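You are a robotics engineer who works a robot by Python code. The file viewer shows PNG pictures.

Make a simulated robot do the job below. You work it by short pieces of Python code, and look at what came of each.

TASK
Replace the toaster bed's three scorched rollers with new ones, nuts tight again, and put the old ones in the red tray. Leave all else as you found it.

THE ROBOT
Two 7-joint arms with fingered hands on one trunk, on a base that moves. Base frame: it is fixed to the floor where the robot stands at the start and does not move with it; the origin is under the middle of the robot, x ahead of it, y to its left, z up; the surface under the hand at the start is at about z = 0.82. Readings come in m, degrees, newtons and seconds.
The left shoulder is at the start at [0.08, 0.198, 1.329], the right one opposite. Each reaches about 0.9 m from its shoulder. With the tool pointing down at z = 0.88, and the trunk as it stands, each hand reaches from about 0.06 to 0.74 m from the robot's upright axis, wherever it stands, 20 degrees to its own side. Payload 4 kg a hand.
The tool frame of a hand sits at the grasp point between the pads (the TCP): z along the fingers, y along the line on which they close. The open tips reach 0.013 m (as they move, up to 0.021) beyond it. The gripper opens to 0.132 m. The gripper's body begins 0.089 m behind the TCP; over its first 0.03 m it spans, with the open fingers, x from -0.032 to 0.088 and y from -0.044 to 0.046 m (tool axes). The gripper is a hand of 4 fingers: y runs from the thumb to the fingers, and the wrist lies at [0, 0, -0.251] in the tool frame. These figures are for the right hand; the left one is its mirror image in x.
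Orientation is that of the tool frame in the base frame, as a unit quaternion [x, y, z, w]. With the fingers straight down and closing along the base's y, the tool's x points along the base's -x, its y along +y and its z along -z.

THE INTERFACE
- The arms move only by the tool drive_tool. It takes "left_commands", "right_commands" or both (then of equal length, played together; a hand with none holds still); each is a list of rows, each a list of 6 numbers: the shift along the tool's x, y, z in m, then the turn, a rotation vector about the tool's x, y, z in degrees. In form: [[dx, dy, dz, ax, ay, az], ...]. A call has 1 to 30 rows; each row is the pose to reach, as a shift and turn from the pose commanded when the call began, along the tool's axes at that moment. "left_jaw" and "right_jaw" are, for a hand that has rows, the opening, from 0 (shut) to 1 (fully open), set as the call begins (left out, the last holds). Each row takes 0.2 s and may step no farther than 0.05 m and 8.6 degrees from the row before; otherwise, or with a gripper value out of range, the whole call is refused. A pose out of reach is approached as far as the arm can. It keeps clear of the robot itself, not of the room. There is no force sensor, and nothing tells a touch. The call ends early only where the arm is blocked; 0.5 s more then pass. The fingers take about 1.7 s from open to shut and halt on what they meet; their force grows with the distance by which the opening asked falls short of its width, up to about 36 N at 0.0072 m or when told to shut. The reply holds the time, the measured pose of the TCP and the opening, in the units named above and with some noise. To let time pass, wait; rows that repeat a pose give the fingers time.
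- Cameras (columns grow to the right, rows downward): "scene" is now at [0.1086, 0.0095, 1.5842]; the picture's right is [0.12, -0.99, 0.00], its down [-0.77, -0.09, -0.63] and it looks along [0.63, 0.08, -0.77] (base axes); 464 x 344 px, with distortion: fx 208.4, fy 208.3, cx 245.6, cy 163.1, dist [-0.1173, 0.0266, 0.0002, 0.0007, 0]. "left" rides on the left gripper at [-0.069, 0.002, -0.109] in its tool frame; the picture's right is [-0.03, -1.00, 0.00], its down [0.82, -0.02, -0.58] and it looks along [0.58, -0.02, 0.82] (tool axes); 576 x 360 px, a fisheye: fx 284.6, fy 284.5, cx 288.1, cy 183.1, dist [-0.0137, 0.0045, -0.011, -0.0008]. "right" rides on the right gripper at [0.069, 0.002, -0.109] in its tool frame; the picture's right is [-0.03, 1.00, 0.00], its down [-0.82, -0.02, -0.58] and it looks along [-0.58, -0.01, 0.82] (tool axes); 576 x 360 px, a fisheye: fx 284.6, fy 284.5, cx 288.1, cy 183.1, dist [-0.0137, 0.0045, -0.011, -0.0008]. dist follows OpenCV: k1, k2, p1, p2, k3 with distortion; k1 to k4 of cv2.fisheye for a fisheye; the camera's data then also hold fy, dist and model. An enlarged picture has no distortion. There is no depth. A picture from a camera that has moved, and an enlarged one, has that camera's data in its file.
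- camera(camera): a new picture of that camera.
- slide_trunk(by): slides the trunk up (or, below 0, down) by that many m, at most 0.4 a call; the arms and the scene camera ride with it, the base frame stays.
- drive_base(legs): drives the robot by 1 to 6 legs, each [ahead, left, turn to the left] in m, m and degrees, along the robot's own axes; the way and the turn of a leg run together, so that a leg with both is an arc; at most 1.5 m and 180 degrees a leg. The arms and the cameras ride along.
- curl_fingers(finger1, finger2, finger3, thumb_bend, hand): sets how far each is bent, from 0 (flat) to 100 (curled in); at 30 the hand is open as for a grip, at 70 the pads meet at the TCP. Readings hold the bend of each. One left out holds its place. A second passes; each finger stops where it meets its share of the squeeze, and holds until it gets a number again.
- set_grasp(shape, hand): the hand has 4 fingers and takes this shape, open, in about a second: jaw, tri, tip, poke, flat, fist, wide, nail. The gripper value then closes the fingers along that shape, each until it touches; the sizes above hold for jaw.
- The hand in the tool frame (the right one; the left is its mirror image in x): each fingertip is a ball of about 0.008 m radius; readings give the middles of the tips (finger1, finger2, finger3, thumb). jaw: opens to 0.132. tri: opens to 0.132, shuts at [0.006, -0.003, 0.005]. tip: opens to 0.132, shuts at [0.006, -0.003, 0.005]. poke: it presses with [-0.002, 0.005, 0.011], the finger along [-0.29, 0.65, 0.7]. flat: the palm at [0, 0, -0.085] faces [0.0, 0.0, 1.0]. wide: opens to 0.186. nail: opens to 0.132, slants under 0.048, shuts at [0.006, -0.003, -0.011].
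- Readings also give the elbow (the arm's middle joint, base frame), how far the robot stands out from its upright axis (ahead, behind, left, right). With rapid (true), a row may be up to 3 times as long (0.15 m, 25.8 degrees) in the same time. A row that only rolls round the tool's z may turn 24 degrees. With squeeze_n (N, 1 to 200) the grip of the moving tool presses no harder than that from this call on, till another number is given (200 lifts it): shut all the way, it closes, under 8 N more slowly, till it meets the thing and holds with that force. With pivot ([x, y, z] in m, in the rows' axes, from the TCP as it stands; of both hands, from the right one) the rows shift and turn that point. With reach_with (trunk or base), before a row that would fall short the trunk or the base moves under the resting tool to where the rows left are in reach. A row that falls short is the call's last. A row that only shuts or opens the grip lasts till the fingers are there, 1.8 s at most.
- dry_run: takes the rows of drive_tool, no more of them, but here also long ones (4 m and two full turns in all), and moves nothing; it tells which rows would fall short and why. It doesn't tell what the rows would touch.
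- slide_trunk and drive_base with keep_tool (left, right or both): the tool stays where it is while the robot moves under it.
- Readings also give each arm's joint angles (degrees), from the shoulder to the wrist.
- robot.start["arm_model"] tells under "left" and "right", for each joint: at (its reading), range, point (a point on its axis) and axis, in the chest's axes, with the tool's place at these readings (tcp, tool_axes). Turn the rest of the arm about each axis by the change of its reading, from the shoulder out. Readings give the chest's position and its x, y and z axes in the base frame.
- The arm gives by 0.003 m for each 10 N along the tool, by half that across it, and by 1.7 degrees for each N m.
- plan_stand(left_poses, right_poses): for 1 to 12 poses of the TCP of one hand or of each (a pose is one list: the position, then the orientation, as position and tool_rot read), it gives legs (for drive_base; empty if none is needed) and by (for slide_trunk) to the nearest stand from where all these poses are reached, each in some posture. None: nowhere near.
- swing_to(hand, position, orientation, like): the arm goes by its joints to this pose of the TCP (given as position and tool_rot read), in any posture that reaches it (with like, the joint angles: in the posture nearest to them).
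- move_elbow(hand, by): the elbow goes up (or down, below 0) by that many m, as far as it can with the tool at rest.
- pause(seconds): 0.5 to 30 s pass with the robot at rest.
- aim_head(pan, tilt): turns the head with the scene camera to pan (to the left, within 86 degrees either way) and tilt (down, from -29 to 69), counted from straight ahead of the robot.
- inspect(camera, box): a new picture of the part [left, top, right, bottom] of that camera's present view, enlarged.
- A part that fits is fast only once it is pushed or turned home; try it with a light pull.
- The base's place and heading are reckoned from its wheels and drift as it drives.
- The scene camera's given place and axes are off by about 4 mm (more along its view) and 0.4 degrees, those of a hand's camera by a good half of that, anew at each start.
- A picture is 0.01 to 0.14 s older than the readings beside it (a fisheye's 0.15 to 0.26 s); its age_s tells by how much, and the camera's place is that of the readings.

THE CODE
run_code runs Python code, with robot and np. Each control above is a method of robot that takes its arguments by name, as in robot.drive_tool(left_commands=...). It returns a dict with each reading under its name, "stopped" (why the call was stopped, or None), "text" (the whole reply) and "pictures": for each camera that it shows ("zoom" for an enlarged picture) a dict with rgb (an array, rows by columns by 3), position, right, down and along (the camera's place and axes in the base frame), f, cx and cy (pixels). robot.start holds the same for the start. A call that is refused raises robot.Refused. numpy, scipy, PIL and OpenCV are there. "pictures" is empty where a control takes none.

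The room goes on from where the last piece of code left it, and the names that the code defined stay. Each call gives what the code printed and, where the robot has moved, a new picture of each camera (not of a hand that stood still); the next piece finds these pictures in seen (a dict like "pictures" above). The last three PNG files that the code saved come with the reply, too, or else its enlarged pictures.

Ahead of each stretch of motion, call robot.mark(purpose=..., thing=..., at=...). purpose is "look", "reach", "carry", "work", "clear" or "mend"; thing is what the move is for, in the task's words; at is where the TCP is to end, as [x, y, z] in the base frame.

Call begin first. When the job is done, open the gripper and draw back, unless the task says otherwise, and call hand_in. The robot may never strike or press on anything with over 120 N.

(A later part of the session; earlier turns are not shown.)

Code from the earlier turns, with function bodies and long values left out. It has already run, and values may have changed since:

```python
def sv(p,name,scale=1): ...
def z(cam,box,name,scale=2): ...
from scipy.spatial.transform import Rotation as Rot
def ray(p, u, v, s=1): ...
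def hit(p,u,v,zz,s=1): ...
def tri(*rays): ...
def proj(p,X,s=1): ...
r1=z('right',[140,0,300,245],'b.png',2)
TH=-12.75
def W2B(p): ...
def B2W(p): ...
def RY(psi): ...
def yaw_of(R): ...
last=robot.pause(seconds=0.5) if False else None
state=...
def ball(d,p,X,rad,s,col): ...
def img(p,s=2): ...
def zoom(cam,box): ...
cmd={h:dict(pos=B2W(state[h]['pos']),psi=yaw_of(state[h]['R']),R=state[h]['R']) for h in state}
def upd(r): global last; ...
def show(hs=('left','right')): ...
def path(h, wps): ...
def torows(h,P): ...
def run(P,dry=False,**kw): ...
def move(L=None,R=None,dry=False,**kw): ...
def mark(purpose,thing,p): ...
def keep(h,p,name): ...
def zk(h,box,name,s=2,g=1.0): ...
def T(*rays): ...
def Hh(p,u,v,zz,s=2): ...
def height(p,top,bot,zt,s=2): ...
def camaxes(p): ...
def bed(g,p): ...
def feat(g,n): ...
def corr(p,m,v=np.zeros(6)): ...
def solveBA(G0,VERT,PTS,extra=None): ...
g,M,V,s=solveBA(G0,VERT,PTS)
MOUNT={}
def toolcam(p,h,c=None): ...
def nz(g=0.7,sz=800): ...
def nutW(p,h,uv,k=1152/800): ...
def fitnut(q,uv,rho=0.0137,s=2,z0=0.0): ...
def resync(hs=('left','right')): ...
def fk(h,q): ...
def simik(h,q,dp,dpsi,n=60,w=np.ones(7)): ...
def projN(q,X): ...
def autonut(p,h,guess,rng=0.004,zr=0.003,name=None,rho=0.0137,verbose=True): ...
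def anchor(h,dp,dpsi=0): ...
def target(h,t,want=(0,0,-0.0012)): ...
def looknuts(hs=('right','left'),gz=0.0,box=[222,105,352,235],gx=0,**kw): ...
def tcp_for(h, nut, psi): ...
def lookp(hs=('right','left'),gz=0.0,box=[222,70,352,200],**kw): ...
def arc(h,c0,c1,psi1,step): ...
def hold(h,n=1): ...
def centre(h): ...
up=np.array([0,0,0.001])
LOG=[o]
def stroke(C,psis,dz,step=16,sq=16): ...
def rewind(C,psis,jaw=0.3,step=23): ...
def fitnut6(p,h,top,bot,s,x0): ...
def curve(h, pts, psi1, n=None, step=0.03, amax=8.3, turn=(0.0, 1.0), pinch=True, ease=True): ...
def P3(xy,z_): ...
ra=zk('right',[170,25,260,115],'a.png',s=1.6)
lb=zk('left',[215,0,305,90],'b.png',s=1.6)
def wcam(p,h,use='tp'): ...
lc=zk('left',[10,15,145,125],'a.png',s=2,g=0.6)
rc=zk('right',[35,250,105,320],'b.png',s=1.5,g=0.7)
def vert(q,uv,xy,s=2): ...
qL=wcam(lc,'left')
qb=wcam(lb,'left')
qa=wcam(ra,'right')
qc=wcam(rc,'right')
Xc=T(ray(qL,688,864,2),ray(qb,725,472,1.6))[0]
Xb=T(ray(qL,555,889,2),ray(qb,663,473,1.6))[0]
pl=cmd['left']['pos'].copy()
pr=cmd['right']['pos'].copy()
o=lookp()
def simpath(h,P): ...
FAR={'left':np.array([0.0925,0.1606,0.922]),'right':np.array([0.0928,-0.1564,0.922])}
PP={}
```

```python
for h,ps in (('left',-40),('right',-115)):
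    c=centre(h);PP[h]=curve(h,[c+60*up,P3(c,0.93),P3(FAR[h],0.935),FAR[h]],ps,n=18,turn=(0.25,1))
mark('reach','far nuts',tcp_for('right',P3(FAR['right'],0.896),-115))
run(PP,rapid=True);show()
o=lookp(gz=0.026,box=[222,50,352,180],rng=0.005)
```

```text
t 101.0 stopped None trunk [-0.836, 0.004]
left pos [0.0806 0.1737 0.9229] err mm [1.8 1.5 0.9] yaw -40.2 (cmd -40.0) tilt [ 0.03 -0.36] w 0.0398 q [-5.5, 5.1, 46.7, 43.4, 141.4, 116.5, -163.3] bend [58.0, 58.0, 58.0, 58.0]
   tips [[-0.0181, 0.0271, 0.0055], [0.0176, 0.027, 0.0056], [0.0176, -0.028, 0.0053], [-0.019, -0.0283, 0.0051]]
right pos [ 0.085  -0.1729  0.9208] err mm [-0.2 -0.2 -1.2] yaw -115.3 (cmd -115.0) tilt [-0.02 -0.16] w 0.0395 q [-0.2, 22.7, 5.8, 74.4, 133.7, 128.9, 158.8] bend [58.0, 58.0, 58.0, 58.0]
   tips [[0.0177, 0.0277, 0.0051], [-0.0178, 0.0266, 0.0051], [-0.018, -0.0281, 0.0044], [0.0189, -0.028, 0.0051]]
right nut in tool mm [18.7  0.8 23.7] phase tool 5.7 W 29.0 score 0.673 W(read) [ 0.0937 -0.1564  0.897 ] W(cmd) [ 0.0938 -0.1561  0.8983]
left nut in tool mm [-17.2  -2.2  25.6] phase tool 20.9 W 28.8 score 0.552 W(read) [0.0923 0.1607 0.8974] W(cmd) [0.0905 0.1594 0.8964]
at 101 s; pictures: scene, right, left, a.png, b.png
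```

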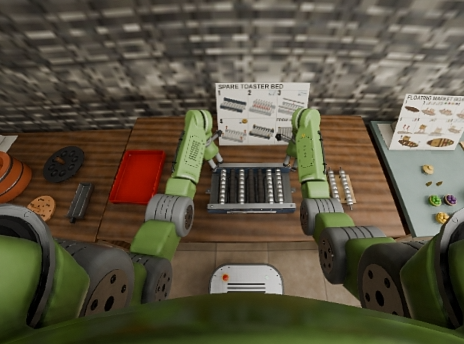

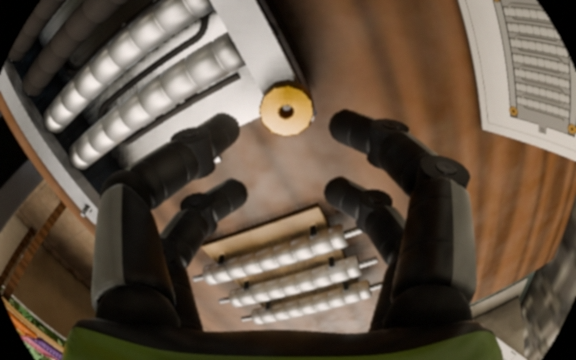

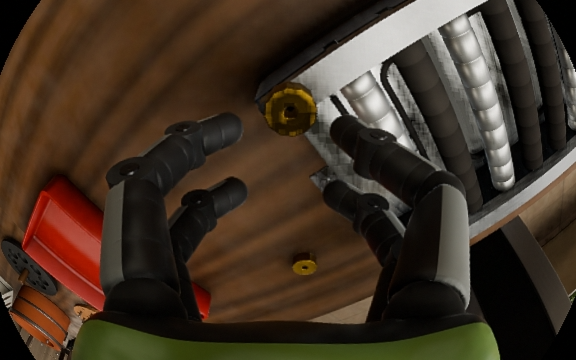

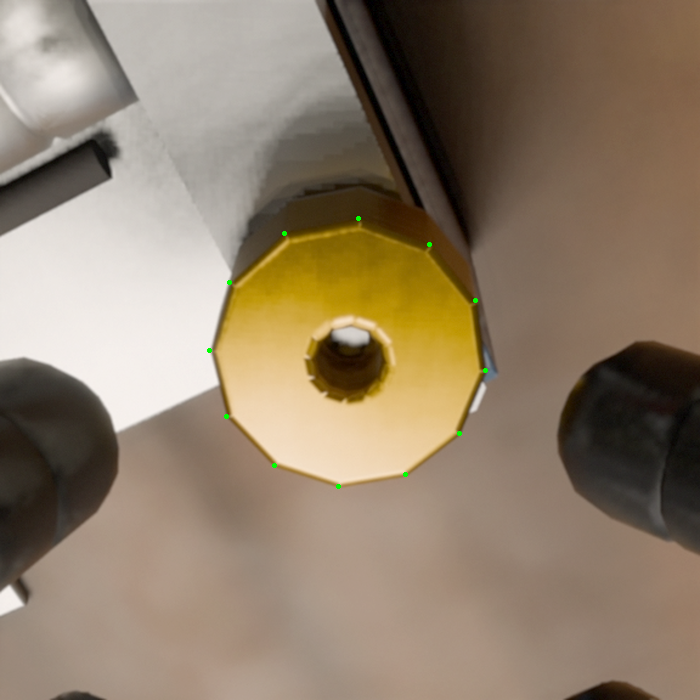

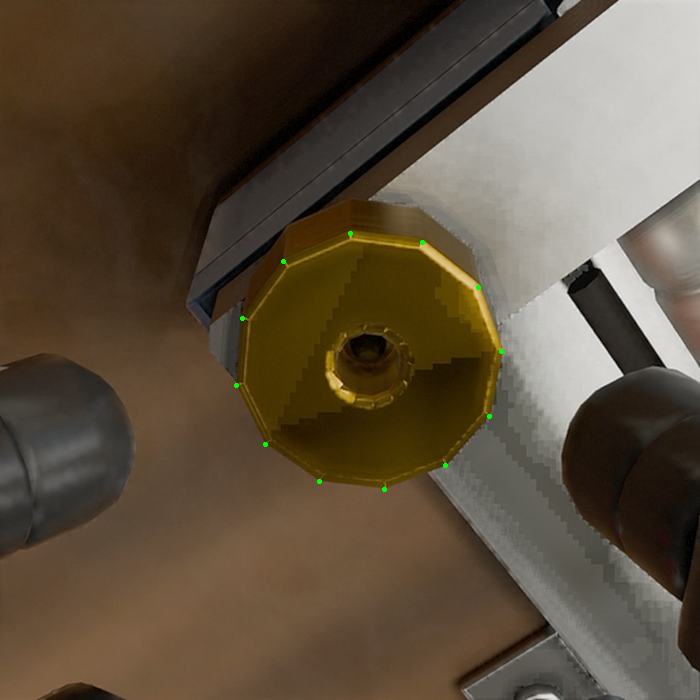

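```python
PS0={'left':-40,'right':-115};PS1={'left':287,'right':212}
C={'left':np.array([0.0912,0.1599,0.8937]),'right':np.array([0.0935,-0.1562,0.8945])}
for h in C:
    P=[(tcp_for(h,C[h],PS0[h]),PS0[h])]+[(tcp_for(h,C[h],a),a) for a in np.linspace(PS0[h],PS1[h],20)[1:]]
    print(np.round(simpath(h,P)[[0,10,-1]],0))
move(L=[(tcp_for('left',C['left'],-40),None,0.012)],R=[(tcp_for('right',C['right'],-115),None,0.012)]);show()
o=lookp()
mark('work','far nuts',C['right'])
stroke(C,PS1,1.0,step=14,sq=25);show()
o=lookp();LOG.append(o)
```

```text
[[  -6.    7.   42.   42.  144.  111. -160.]
 [  -8.   21.   21.   51.  143.  113.   13.]
 [  -5.   20.   12.   65.  139.  120.  161.]]
[[  -0.   24.    3.   71.  138.  121.  163.]
 [  -4.   25.    9.   61.  141.  117.   -3.]
 [  -1.   13.   25.   58.  140.  118. -161.]]
t 102.1 stopped None trunk [-0.836, 0.004]
left pos [0.0777 0.1696 0.8944] err mm [ 0.3 -1.8  0.7] yaw -39.9 (cmd -40.0) tilt [ 0.17 -0.28] w 0.0398 q [-5.9, 6.3, 42.2, 43.0, 144.2, 111.1, -159.8] bend [58.0, 58.0, 58.0, 58.0]
   tips [[-0.0181, 0.0271, 0.0055], [0.0176, 0.027, 0.0056], [0.0176, -0.028, 0.0053], [-0.019, -0.0283, 0.0051]]
right pos [ 0.0874 -0.173   0.8954] err mm [ 1.5 -0.5  0.9] yaw -114.9 (cmd -115.0) tilt [0. 0.] w 0.0395 q [-0.2, 23.9, 3.0, 71.6, 138.1, 121.6, 163.0] bend [58.0, 58.0, 58.0, 58.0]
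   tips [[0.0177, 0.0277, 0.0051], [-0.0178, 0.0266, 0.0051], [-0.018, -0.0281, 0.0044], [0.0189, -0.028, 0.0051]]
right nut in tool mm [16.7 -0.2 -1.7] phase tool 5.1 W 30.0 score 0.660 W(read) [ 0.0943 -0.1577  0.8971] W(cmd) [ 0.0928 -0.1573  0.8962]
left nut in tool mm [-18.1   1.5  -2.2] phase tool 19.9 W 0.2 score 0.548 W(read) [0.0926 0.1592 0.8967] W(cmd) [0.0923 0.161  0.8959]
STOPPED stopped in row 17 (left hand): the arm was blocked; the commanded pose is now the measured one time_s: 106.4
left_position: [0.859, 0.3123, 0.8945]
left_tool_rot: [0.922, -0.384, -0.034, 0.037]
left_gripper_width: 0.0
left_shape: jaw
left_bend: [71.0, 60.0, 85.0, 76.0]
left_fingertips: [[-0.018, 0.0071, 0.003], [0.0174, 0.0222, 0.0103], [0.0174, 0.0206, -0.0108], [-0.0156, 0.0027, -0.0013]]
left_joint angles: [-7.0, 20.5, 20.6, 51.5, 143.6, 119.5, 24.6]
left_elbow: [0.5961, 0.4272, 1.1655]
right_position: [0.8147, 0.032, 0.8969]
right_tool_rot: [-0.52, 0.854, -0.004, 0.002]
right_gripper_width: 0.0163
right_shape: tri
right_bend: [64.0, 72.0, 72.0, 63.0]
right_fingertips: [[0.0183, 0.0178, 0.0038], [-0.018, 0.0051, 0.0031], [-0.018, -0.0049, 0.0037], [0.0179, -0.0186, 0.0035]]
right_joint angles: [-4.0, 22.2, 13.7, 59.1, 141.2, 116.0, -20.4]
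right_elbow: [0.5109, 0.0819, 1.1542]
left joints allow a turn about the tool's z of: [200.0, -140.0]
right joints allow a turn about the tool's z of: [190.0, -150.0]
trunk travel left (down, up): [-0.836, 0.004]
robot x, y, heading: [0.2917, 0.3213, -13.1]
stands out: [0.638, 0.275, 0.275, 0.275]
chest position: [0.287, 0.3208, 1.4278]
chest axes: [[0.9743, -0.2251, 0.0014], [0.2251, 0.9743, 0.0003], [-0.0014, 0.0, 1.0]]
head pan, tilt: [0.1, 58.0]
stopped in row 17 (left hand): the arm was blocked; the commanded pose is now the measured one
Traceback (most recent call last):
  File "code55", line 10, in <module>
    stroke(C,PS1,1.0,step=14,sq=25);show()
    ~~~~~~^^^^^^^^^^^^^^^^^^^^^^^^^
  File "code43", line 3, in stroke
    run({h:hold(h)+arc(h,C[h],C[h]+dz*up,psis[h],step) for h in C},rapid=True,squeeze_n=sq,**{h+'_jaw':0 for h in C})
    ~~~^^^^^^^^^^^^^^^^^^^^^^^^^^^^^^^^^^^^^^^^^^^^^^^^^^^^^^^^^^^^^^^^^^^^^^^^^^^^^^^^^^^^^^^^^^^^^^^^^^^^^^^^^^^^^^
  File "code12", line 46, in run
    if r['stopped']: print('STOPPED',r['stopped'],r['text']);raise RuntimeError('stopped')
                                                             ^^^^^^^^^^^^^^^^^^^^^^^^^^^^^
RuntimeError: stopped
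at 106 s; pictures: scene, right, left, a.png, b.png
```

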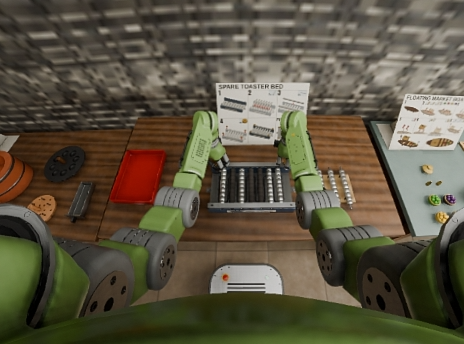

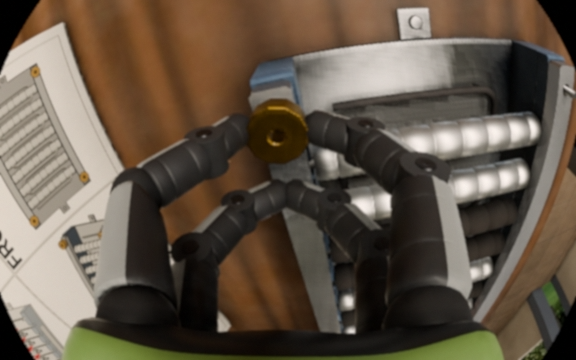

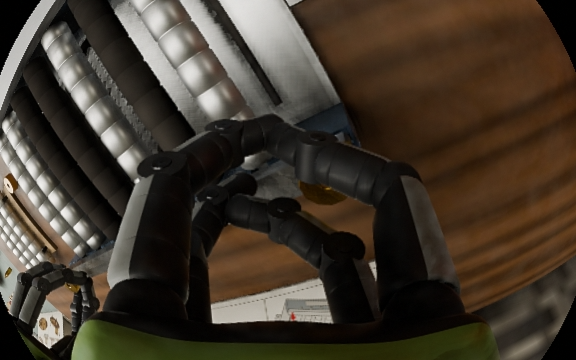

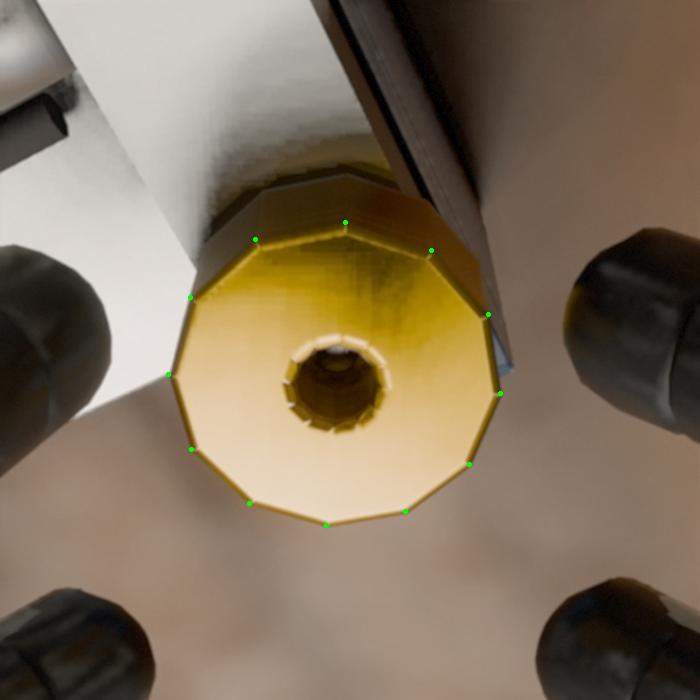

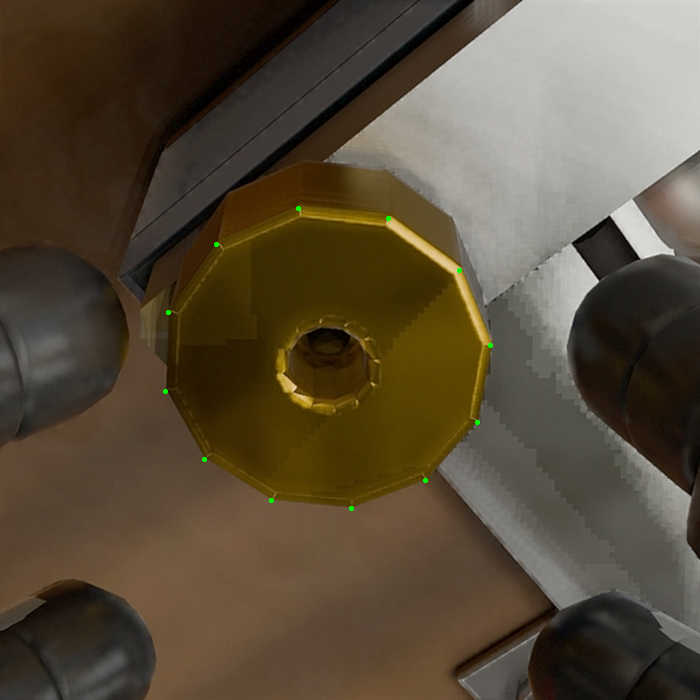

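```python
resync();print(cmd['left']['pos'],cmd['left']['psi'],cmd['right']['pos'],cmd['right']['psi'],centre('right'))
h='left';R0=cmd[h]['R']
mark('mend','far left nut',cmd[h]['pos']+25*up)
rows=[list(map(float,np.r_[R0.inv().apply([0,0,d]),0,0,0])) for d in (0.006,0.014,0.024)]
r=robot.drive_tool(left_commands=rows);upd(r);cmd[h]['pos']=cmd[h]['pos']+24*up;show()
r=move(L=[(tcp_for('left',[0.092,0.160,0.921],150),150,0.008)],left_jaw=0.3);show()
o=lookp(hs=('left',),gz=0.025,box=[222,50,352,180],rng=0.006)
o2=lookp(hs=('right',))
s8=zk('scene',[195,140,310,220],'c.png')
```

```text
[0.0787 0.1437 0.8945] 147.4349976500292 [ 0.0974 -0.1394  0.8969] 75.42422139331475 [ 0.0928 -0.1569  0.8969]
t 107.5 stopped None trunk [-0.836, 0.004]
left pos [0.088  0.1472 0.9174] err mm [ 9.2  3.5 -1.1] yaw 149.5 (cmd 147.4) tilt [-2.91 -2.33] w 0.0002 q [-7.3, 18.9, 23.8, 53.9, 140.0, 123.0, 24.8] bend [71.0, 64.0, 82.0, 76.0]
   tips [[-0.018, 0.0071, 0.003], [0.0182, 0.0158, 0.0103], [0.0181, 0.0143, -0.0082], [-0.0156, 0.0027, -0.0013]]
right pos [ 0.0992 -0.14    0.897 ] err mm [ 1.9 -0.5  0.1] yaw 74.9 (cmd 75.4) tilt [ 0.32 -0.33] w 0.0164 q [-4.1, 21.9, 14.0, 59.4, 140.6, 116.7, -20.2] bend [64.0, 72.0, 72.0, 63.0]
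   tips [[0.0181, 0.0192, 0.004], [-0.018, 0.0051, 0.0031], [-0.018, -0.0049, 0.0037], [0.0179, -0.0186, 0.0035]]
t 108.7 stopped None trunk [-0.836, 0.004]
left pos [0.1158 0.1544 0.9206] err mm [ 8.2  3.4 -0.4] yaw 151.9 (cmd 150.0) tilt [1.37 1.55] w 0.0397 q [-8.3, 22.3, 21.3, 52.7, 139.1, 117.1, 30.9] bend [58.0, 58.0, 58.0, 58.0]
   tips [[-0.0181, 0.0287, 0.0045], [0.0179, 0.0277, 0.0054], [0.0179, -0.0271, 0.0053], [-0.0189, -0.0279, 0.0055]]
right pos [ 0.0991 -0.1399  0.8969] err mm [ 1.7 -0.4  0. ] yaw 75.0 (cmd 75.4) tilt [ 0.32 -0.33] w 0.0165 q [-4.1, 21.9, 14.0, 59.4, 140.7, 116.6, -20.2] bend [64.0, 72.0, 72.0, 63.0]
   tips [[0.0181, 0.0192, 0.004], [-0.018, 0.0051, 0.0031], [-0.018, -0.0049, 0.0037], [0.0179, -0.0186, 0.0035]]
left nut in tool mm [-18.6   5.2  23.2] phase tool 15.7 W 16.2 score 0.561 W(read) [0.0975 0.1592 0.8971] W(cmd) [0.0889 0.1558 0.8978]
right nut in tool mm [18.   0.1 -2.3] phase tool 19.0 W 26.0 score 0.504 W(read) [ 0.0944 -0.1572  0.8992] W(cmd) [ 0.0928 -0.1569  0.8992]
at 109 s; pictures: scene, left, b.png, a.png, c.png
```

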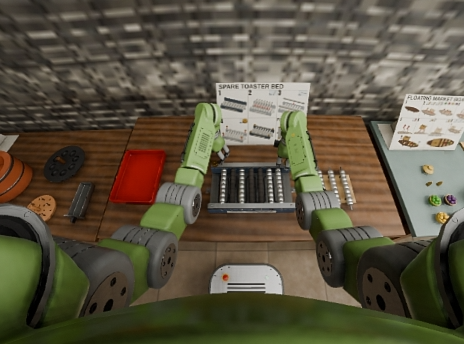

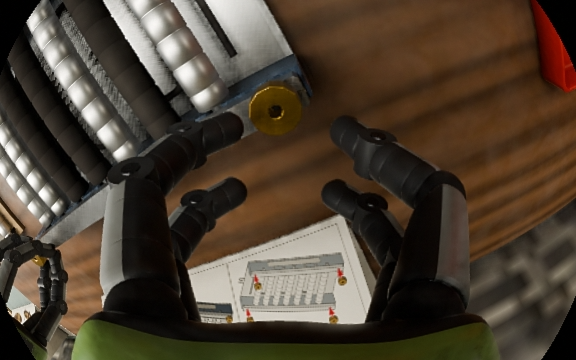

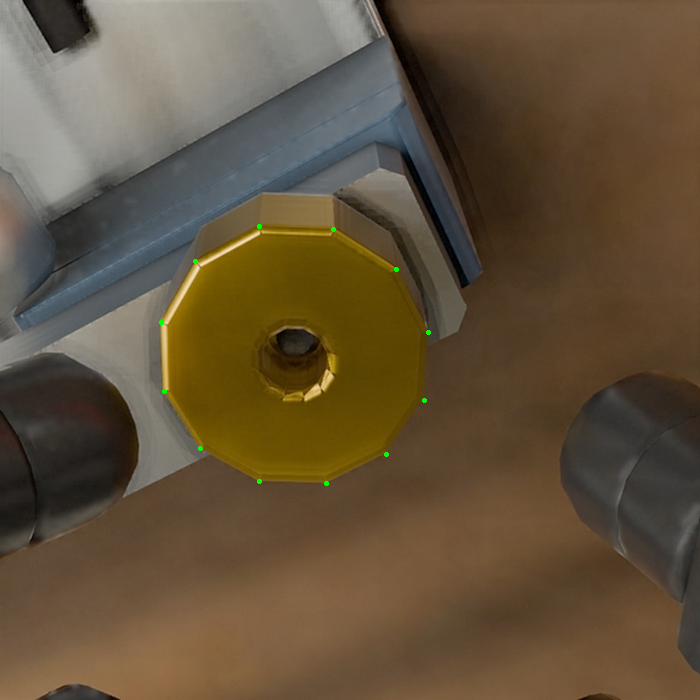

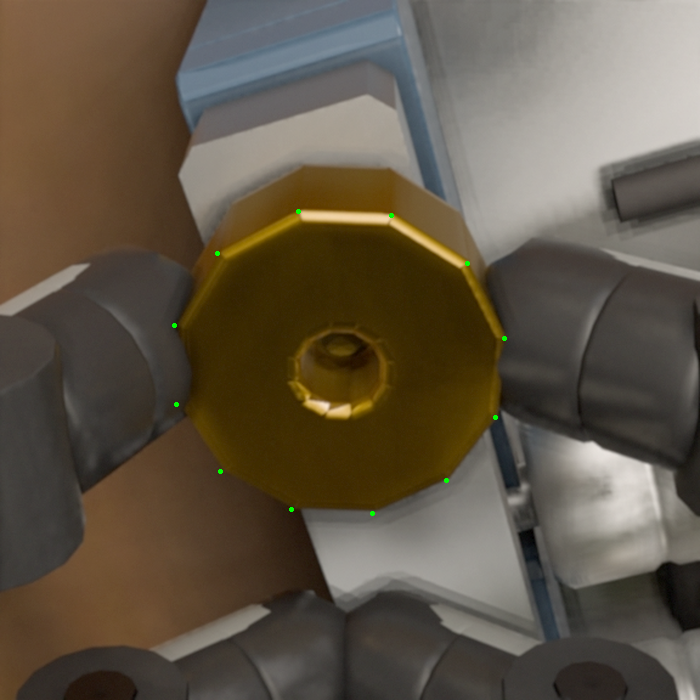

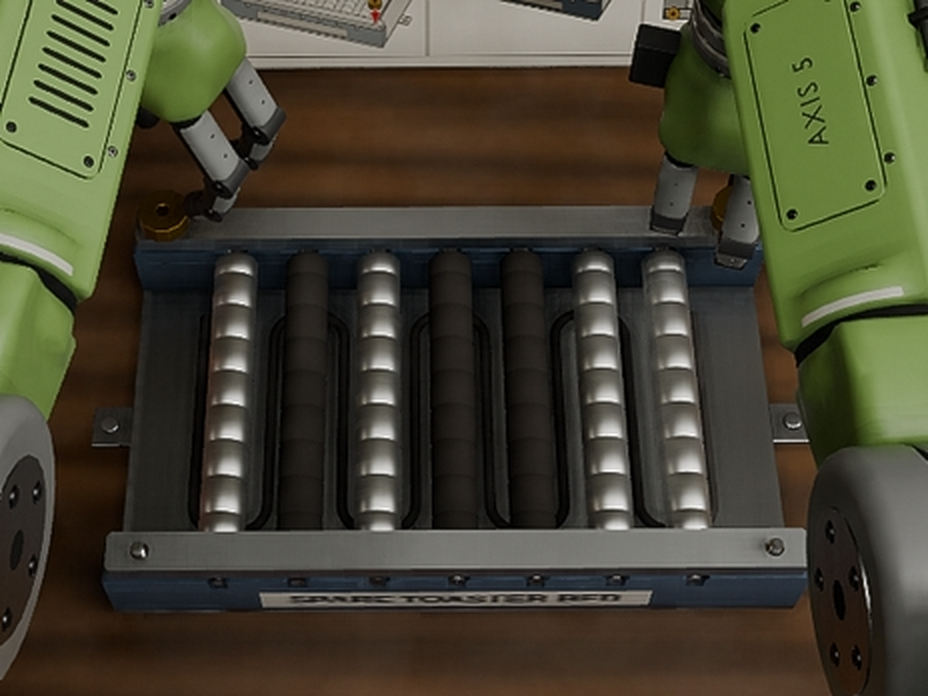

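```python
resync()
print([l for l in last['text'].split('\n') if 'chest' in l or 'robot x' in l])
q=corr(s8,M['S']);print('studs by scene',Hh(q,139,549,0.889),Hh(q,775,545,0.889),Hh(q,162,211,0.8968),'tabs',Hh(q,111,424,0.8235),Hh(q,791,422,0.8235))
nut=B2W(state['left']['pos']+state['left']['R'].apply(o['left']['t']));print(nut)
mark('mend','far left nut',tcp_for('left',[nut[0],nut[1],0.897],151))
move(L=[(tcp_for('left',[nut[0]-0.001,nut[1],0.912],151),151,0.004)]);show(['left'])
o=lookp(hs=('left',),gz=0.016,box=[222,55,352,185],rng=0.006)
```

```text
['robot x, y, heading: [0.2849, 0.3235, -12.9]', 'chest position: [0.2907, 0.3201, 1.4264]', 'chest axes: [[0.9745, -0.2245, -0.0014], [0.2245, 0.9745, 0.0004], [0.0013, -0.0007, 1.0]]']
studs by scene [-0.0981  0.1576  0.889 ] [-0.0971 -0.1549  0.889 ] [0.092  0.1596 0.8968] tabs [-0.0018  0.1904  0.8235] [-0.0019 -0.1874  0.8235]
[0.0975 0.1592 0.8971]
t 110.2 stopped None trunk [-0.836, 0.004]
left pos [0.113  0.151  0.9114] err mm [ 0.8  0.5 -0.6] yaw 151.3 (cmd 151.0) tilt [-0.03 -0.23] w 0.0398 q [-7.8, 23.6, 19.9, 51.2, 141.6, 116.1, 30.6] bend [58.0, 58.0, 58.0, 58.0]
   tips [[-0.0181, 0.0287, 0.0045], [0.0179, 0.0277, 0.0054], [0.0176, -0.0282, 0.0051], [-0.0189, -0.0279, 0.0055]]
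left nut in tool mm [-19.3   0.2  15.8] phase tool 15.9 W 15.3 score 0.559 W(read) [0.0959 0.16   0.8955] W(cmd) [0.0952 0.1596 0.8962]
at 110 s; pictures: scene, left, b.png
```

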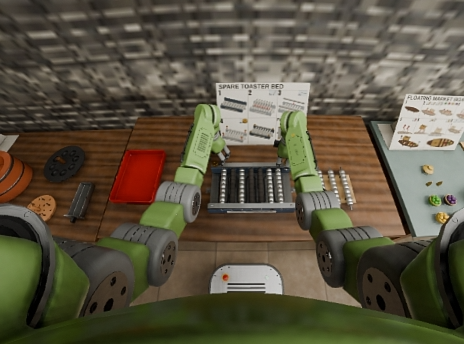

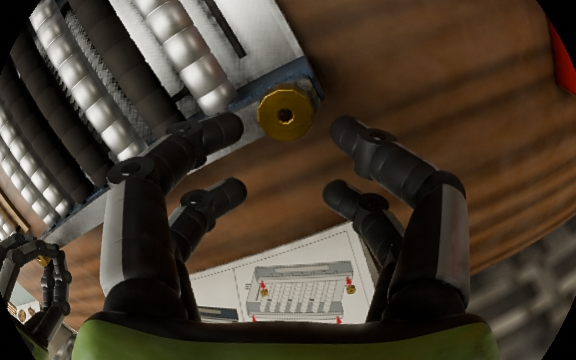

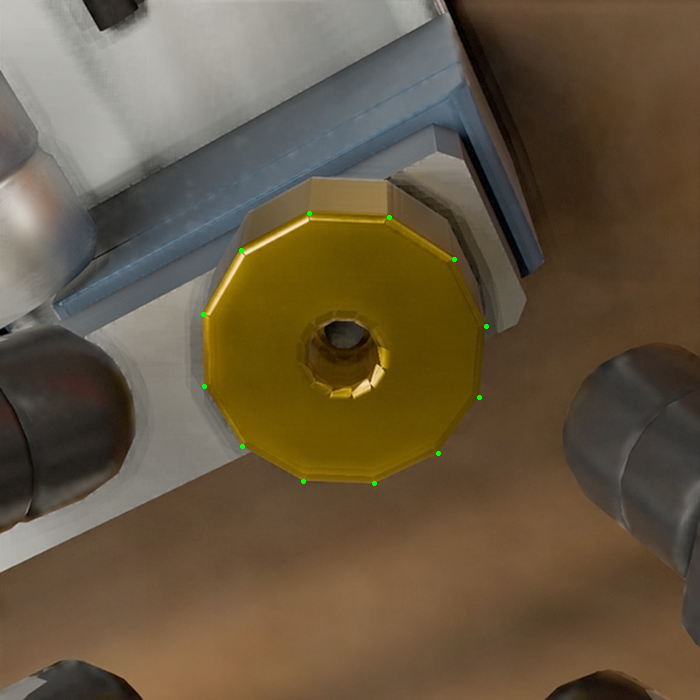

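```python
MOUNT['left']['t'][0]=-0.0708;MOUNT['right']['t'][0]=0.0693
anchor('right',[0.001,0,0],-0.4)
C={'left':np.array([0.0942,0.1600,0.8968]),'right':np.array([0.0937,-0.1568,0.8968])}
move(L=[(tcp_for('left',C['left'],151),None,0.008)]);show(['left'])
mark('work','far nuts',C['right'])
run({h:hold(h)+arc(h,C[h],C[h]+0.5*up,PS1[h],12) for h in C},rapid=True,squeeze_n=22,left_jaw=0);show()
o=lookp();LOG.append(o)
```

```text
t 111.1 stopped None trunk [-0.836, 0.004]
left pos [0.1119 0.1524 0.8967] err mm [ 2.   1.1 -0.1] yaw 151.3 (cmd 151.0) tilt [-0.03 -0.23] w 0.0398 q [-7.7, 24.1, 18.0, 50.4, 143.3, 112.9, 32.2] bend [58.0, 58.0, 58.0, 58.0]
   tips [[-0.0181, 0.0287, 0.0045], [0.0179, 0.0277, 0.0054], [0.0176, -0.0282, 0.0051], [-0.0189, -0.0279, 0.0055]]
t 114.8 stopped None trunk [-0.836, 0.004]
left pos [0.0874 0.1793 0.8967] err mm [-1.6  2.1 -0.6] yaw -72.5 (cmd 287.0) tilt [-0.31 -0.08] w 0.0146 q [-4.9, 20.8, 12.0, 64.2, 139.4, 119.9, 161.8] bend [65.0, 71.0, 71.0, 63.0]
   tips [[-0.0183, 0.0185, 0.0037], [0.0178, 0.0048, 0.0047], [0.0177, -0.0041, 0.0052], [-0.0173, -0.018, 0.0043]]
right pos [ 0.0786 -0.167   0.8956] err mm [ 0.2 -0.6 -1.7] yaw -147.7 (cmd 212.0) tilt [0.85 0.35] w 0.0149 q [-0.6, 11.0, 29.0, 55.3, 141.7, 116.0, -160.6] bend [65.0, 72.0, 72.0, 63.0]
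   tips [[0.0183, 0.0182, 0.0029], [-0.018, 0.006, 0.0048], [-0.018, -0.0049, 0.0037], [0.0173, -0.0181, 0.0053]]
right nut in tool mm [17.6 -0.2 -1.5] phase tool 17.2 W 15.2 score 0.608 W(read) [ 0.0934 -0.1574  0.8974] W(cmd) [ 0.0933 -0.1569  0.8988]
left nut in tool mm [-20.6  -0.4  -0.2] phase tool 2.2 W 15.3 score 0.536 W(read) [0.0932 0.1595 0.8969] W(cmd) [0.0945 0.1574 0.8975]
at 115 s; pictures: scene, right, left, a.png, b.png
```

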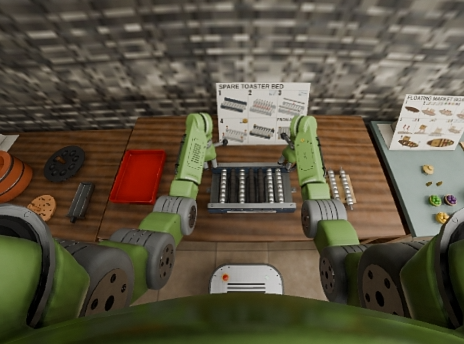

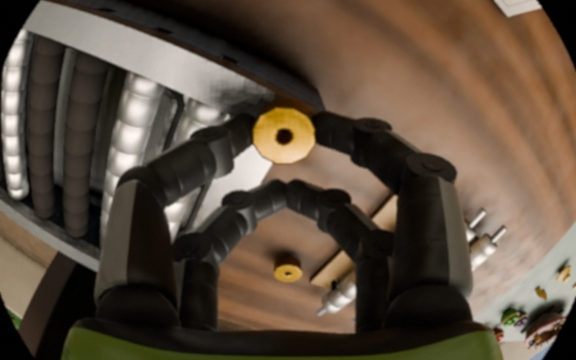

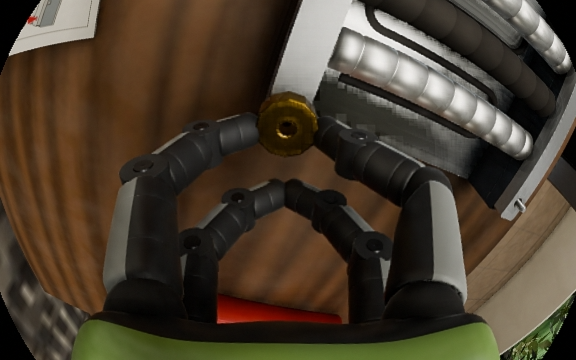

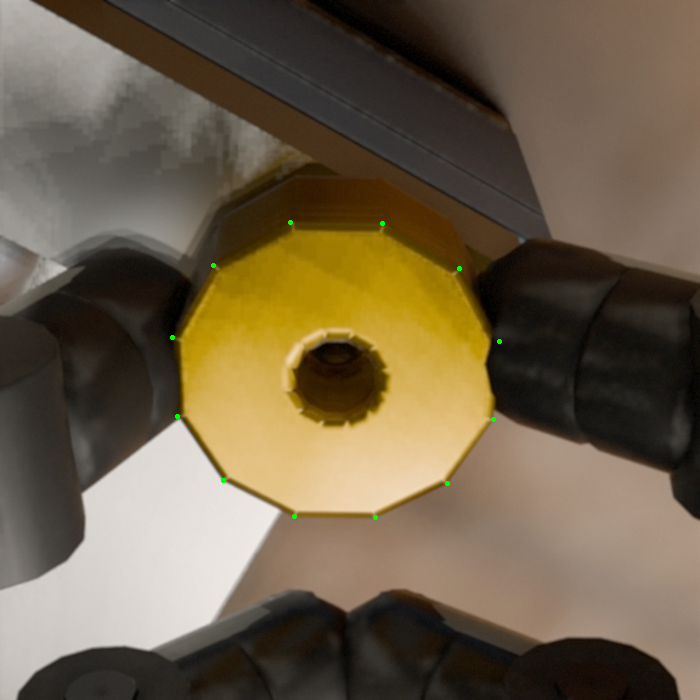

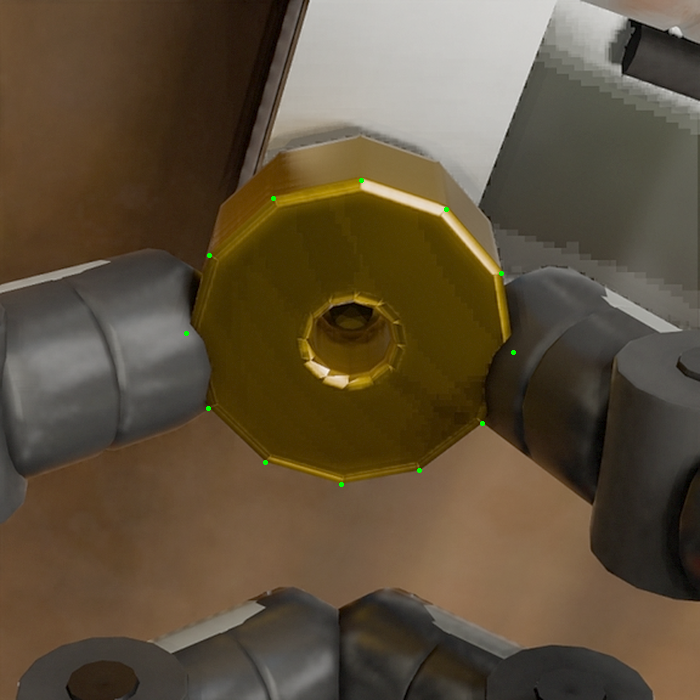

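```python
C={'left':np.array([0.0938,0.1595,0.8965]),'right':np.array([0.0935,-0.1568,0.8972])}
mark('work','far nuts',C['right'])
rewind(C,{'left':-30,'right':-119});show()
o=lookp();LOG.append(o)
```

```text
STOPPED stopped in row 12 (right hand): the arm was blocked; the commanded pose is now the measured one time_s: 119.3
left_position: [0.8709, 0.3065, 0.8981]
left_tool_rot: [-0.598, 0.802, -0.004, -0.003]
left_gripper_width: 0.0394
left_shape: jaw
left_bend: [58.0, 58.0, 58.0, 58.0]
left_fingertips: [[-0.0174, 0.0271, 0.0049], [0.0179, 0.028, 0.0049], [0.0181, -0.0269, 0.0048], [-0.0178, -0.0278, 0.005]]
left_joint angles: [-9.0, 17.8, 25.1, 50.1, 143.1, 113.7, -31.9]
left_elbow: [0.5882, 0.4225, 1.1668]
right_position: [0.789, 0.0282, 0.8899]
right_tool_rot: [-0.04, 0.999, 0.031, -0.019]
right_gripper_width: 0.052
right_shape: tri
right_bend: [55.0, 54.0, 52.0, 55.0]
right_fingertips: [[0.0182, 0.0332, 0.0056], [-0.0179, 0.035, 0.0061], [-0.0179, -0.038, 0.0057], [0.0176, -0.0331, 0.0048]]
right_joint angles: [-1.5, 21.1, 12.5, 61.2, 141.4, 120.9, 32.6]
right_elbow: [0.4981, 0.0721, 1.1519]
left joints allow a turn about the tool's z of: [140.0, -200.0]
right joints allow a turn about the tool's z of: [130.0, -210.0]
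trunk travel left (down, up): [-0.836, 0.004]
robot x, y, heading: [0.2865, 0.3239, -13.2]
stands out: [0.639, 0.275, 0.276, 0.275]
chest position: [0.2859, 0.3225, 1.4274]
chest axes: [[0.974, -0.2264, 0.0015], [0.2264, 0.974, -0.0007], [-0.0013, 0.001, 1.0]]
head pan, tilt: [0.1, 58.0]
stopped in row 12 (right hand): the arm was blocked; the commanded pose is now the measured one
Traceback (most recent call last):
  File "code59", line 4, in <module>
    rewind(C,{'left':-30,'right':-119});show()
    ~~~~~~^^^^^^^^^^^^^^^^^^^^^^^^^^^^^
  File "code43", line 5, in rewind
    run({h:hold(h)+arc(h,centre(h),C[h],psis[h],step) for h in C},rapid=True,**{h+'_jaw':jaw for h in C})
    ~~~^^^^^^^^^^^^^^^^^^^^^^^^^^^^^^^^^^^^^^^^^^^^^^^^^^^^^^^^^^^^^^^^^^^^^^^^^^^^^^^^^^^^^^^^^^^^^^^^^^
  File "code12", line 46, in run
    if r['stopped']: print('STOPPED',r['stopped'],r['text']);raise RuntimeError('stopped')
                                                             ^^^^^^^^^^^^^^^^^^^^^^^^^^^^^
RuntimeError: stopped
at 119 s; pictures: scene, right, left
```

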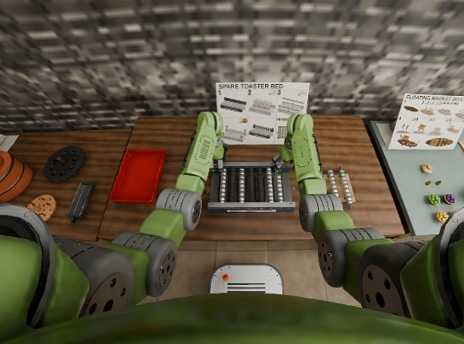

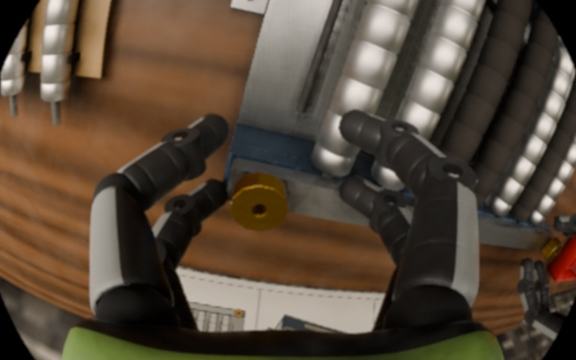

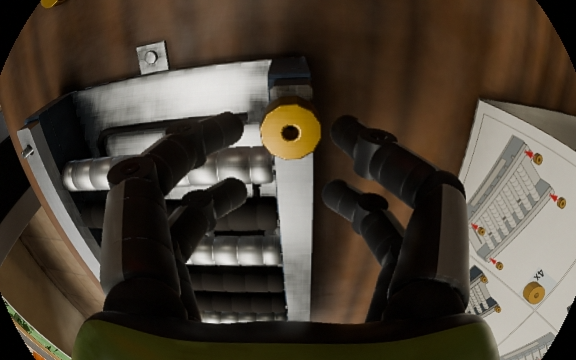

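```python
resync();print(cmd['left']['pos'],cmd['left']['psi'],cmd['right']['pos'],cmd['right']['psi'],centre('left'))
mark('mend','far right nut',cmd['right']['pos']+26*up)
kw={}
for h,ds in (('right',(0.006,0.015,0.026)),('left',(0.004,0.009,0.014))):
    R0=cmd[h]['R'];kw[h+'_commands']=[list(map(float,np.r_[R0.inv().apply([0,0,d]),0,0,0])) for d in ds];cmd[h]['pos']=cmd[h]['pos']+[0,0,ds[-1]]
r=robot.drive_tool(**kw);upd(r);show();resync()
print([l for l in last['text'].split('\n') if 'chest' in l or 'robot x' in l])
```

```text
[0.0916 0.1407 0.8981] 86.16829186189361 [ 0.0731 -0.1488  0.8899] 17.40031186919169 [0.0928 0.1586 0.8981]
t 121.0 stopped None trunk [-0.836, 0.004]
left pos [0.0959 0.14   0.9099] err mm [ 4.3 -0.7 -2.2] yaw 86.2 (cmd 86.2) tilt [-0.11 -0.66] w 0.0394 q [-9.0, 16.6, 27.4, 51.3, 141.3, 117.0, -33.7] bend [58.0, 58.0, 58.0, 58.0]
   tips [[-0.0174, 0.0271, 0.0049], [0.0179, 0.028, 0.0049], [0.0181, -0.0269, 0.0048], [-0.0178, -0.0278, 0.005]]
right pos [ 0.0804 -0.1525  0.9144] err mm [ 7.3 -3.7 -1.5] yaw 15.9 (cmd 17.4) tilt [-2.26  1.44] w 0.0499 q [-1.9, 19.1, 16.4, 64.1, 136.4, 127.1, 30.8] bend [55.0, 55.0, 55.0, 55.0]
   tips [[0.0182, 0.0332, 0.0056], [-0.0177, 0.0331, 0.0055], [-0.0179, -0.0326, 0.0041], [0.0176, -0.0331, 0.0048]]
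['robot x, y, heading: [0.2863, 0.3239, -13.2]', 'chest position: [0.2921, 0.3209, 1.4263]', 'chest axes: [[0.974, -0.2267, -0.0034], [0.2267, 0.974, 0.0001], [0.0033, -0.0009, 1.0]]']
at 121 s; pictures: scene, right, left
```

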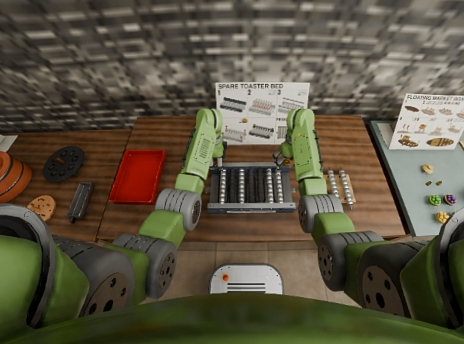

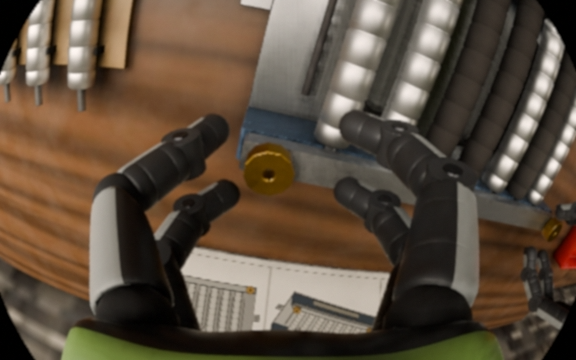

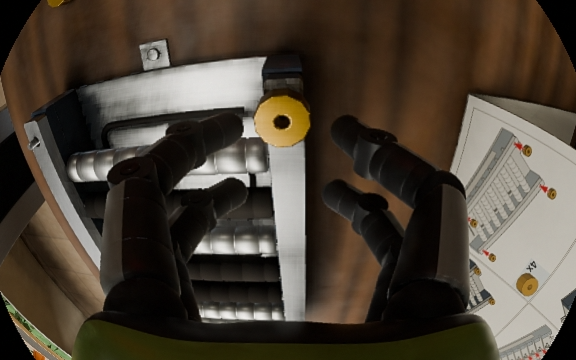

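```python
hov={'left':np.array([0.094,0.1595,0.912]),'right':np.array([0.094,-0.1568,0.913])}
mark('mend','far nuts',tcp_for('right',hov['right'],-119))
PP={'left':arc('left',centre('left'),hov['left'],-30,7),'right':arc('right',centre('right'),hov['right'],-119,7.9)}
run(PP,left_jaw=0.3,right_jaw=0.3);show()
o=lookp(gz=0.015,box=[222,55,352,185],rng=0.006)
```

```text
t 125.8 stopped None trunk [-0.836, 0.004]
left pos [0.0754 0.1675 0.9126] err mm [-3.  -1.   0.6] yaw -30.3 (cmd -30.0) tilt [0.13 0.1 ] w 0.0394 q [-6.4, 5.6, 43.6, 45.4, 141.4, 115.6, -152.0] bend [58.0, 58.0, 58.0, 58.0]
   tips [[-0.0174, 0.0271, 0.0049], [0.0179, 0.028, 0.0049], [0.0181, -0.0269, 0.0048], [-0.0178, -0.0278, 0.005]]
right pos [ 0.0839 -0.1728  0.9146] err mm [-1.4 -0.3  1.6] yaw -118.6 (cmd -119.0) tilt [-0.07  0.09] w 0.0387 q [-0.2, 22.2, 7.4, 71.6, 135.4, 126.3, 164.0] bend [58.0, 58.0, 58.0, 58.0]
   tips [[0.0176, 0.0273, 0.0052], [-0.018, 0.0284, 0.0045], [-0.0184, -0.0282, 0.0053], [0.0175, -0.0281, 0.0051]]
right nut in tool mm [18.4 -0.9 15.6] phase tool 16.3 W 15.1 score 0.643 W(read) [ 0.0919 -0.1562  0.899 ] W(cmd) [ 0.0934 -0.156   0.8974]
left nut in tool mm [-19.3   1.1  14.2] phase tool 12.3 W 17.4 score 0.561 W(read) [0.0927 0.1587 0.8984] W(cmd) [0.0957 0.1598 0.8978]
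at 126 s; pictures: scene, right, left, a.png, b.png
```

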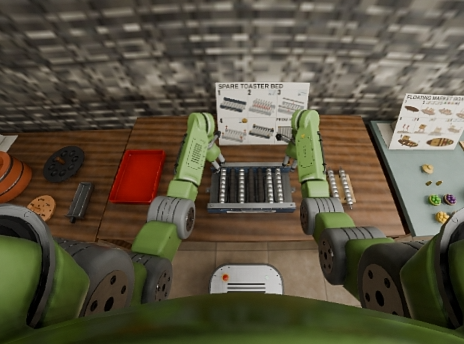

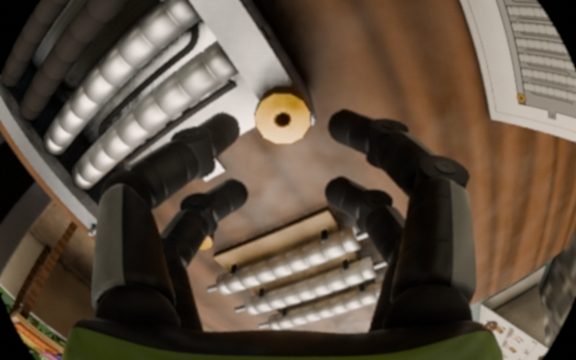

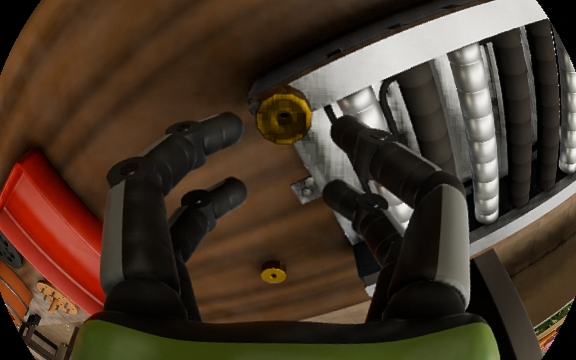

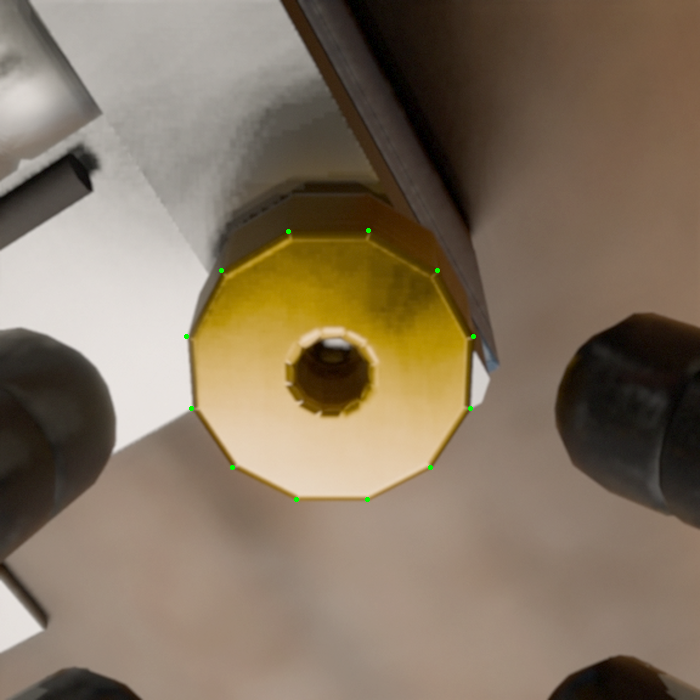

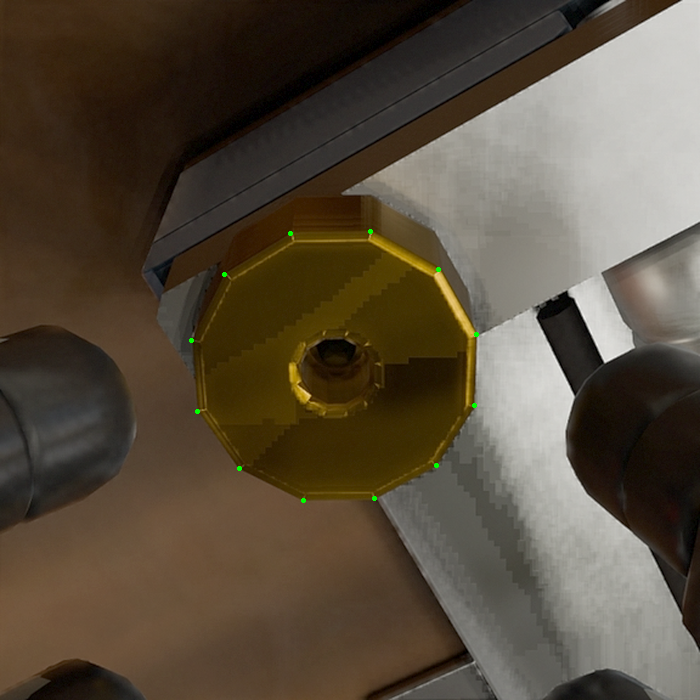

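```python
C={'left':np.array([0.0950,0.1597,0.8963]),'right':np.array([0.0936,-0.1562,0.8965])}
mark('work','far nuts',C['right'])
run({h:[(tcp_for(h,C[h]+d*up,cmd[h]['psi']),cmd[h]['psi']) for d in (7,0)] for h in C});show()
o=lookp()
stroke(C,{'left':-30+52,'right':-119+52},0.3,step=7.5,sq=200);show()
o=lookp()
```

```text
t 126.5 stopped None trunk [-0.836, 0.004]
left pos [0.0773 0.1689 0.8967] err mm [-2.1  0.2  0.4] yaw -30.3 (cmd -30.0) tilt [0.13 0.1 ] w 0.0394 q [-6.3, 7.3, 40.5, 44.3, 143.2, 112.2, -150.3] bend [58.0, 58.0, 58.0, 58.0]
   tips [[-0.0174, 0.0271, 0.0049], [0.0179, 0.028, 0.0049], [0.0181, -0.0269, 0.0048], [-0.0178, -0.0278, 0.005]]
right pos [ 0.0864 -0.1705  0.8983] err mm [1.5 1.4 1.8] yaw -118.6 (cmd -119.0) tilt [-0.07  0.09] w 0.0387 q [-0.4, 23.1, 5.5, 69.9, 138.0, 121.9, 166.8] bend [58.0, 58.0, 58.0, 58.0]
   tips [[0.0176, 0.0273, 0.0052], [-0.018, 0.0284, 0.0045], [-0.0184, -0.0282, 0.0053], [0.0175, -0.0281, 0.0051]]
right nut in tool mm [17.1  0.4  2.7] phase tool 16.5 W 15.0 score 0.664 W(read) [ 0.0949 -0.1557  0.8956] W(cmd) [ 0.0936 -0.1572  0.8938]
left nut in tool mm [-17.7   0.5   3.1] phase tool 12.6 W 17.1 score 0.558 W(read) [0.0929 0.1605 0.8936] W(cmd) [0.095  0.1603 0.8932]
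t 129.2 stopped None trunk [-0.836, 0.004]
left pos [0.0754 0.1512 0.8977] err mm [-2.9 -1.8  1.1] yaw 21.6 (cmd 22.0) tilt [0.01 0.36] w 0.0136 q [-8.5, 9.1, 35.4, 49.3, 141.6, 114.7, -97.8] bend [64.0, 71.0, 72.0, 63.0]
   tips [[-0.0178, 0.0198, 0.0044], [0.0169, 0.0046, 0.0042], [0.0178, -0.0052, 0.0037], [-0.0173, -0.0183, 0.0046]]
right pos [ 0.0997 -0.1743  0.8954] err mm [-0.9 -1.5 -1.4] yaw -66.5 (cmd -67.0) tilt [-0.26  0.  ] w 0.0154 q [-0.3, 25.3, 7.1, 63.8, 139.8, 118.6, 116.5] bend [64.0, 72.0, 72.0, 63.0]
   tips [[0.0182, 0.0191, 0.0038], [-0.0175, 0.0033, 0.0044], [-0.0181, -0.0046, 0.0032], [0.0188, -0.0168, 0.0033]]
right nut in tool mm [17.5  1.1 -1.9] phase tool 12.7 W 10.8 score 0.543 W(read) [ 0.0938 -0.1578  0.8974] W(cmd) [ 0.0948 -0.1563  0.8987]
left nut in tool mm [-19.9   0.6  -0.2] phase tool 11.3 W 10.3 score 0.607 W(read) [0.0937 0.1591 0.8979] W(cmd) [0.0965 0.161  0.8968]
at 129 s; pictures: scene, right, left, a.png, b.png
```

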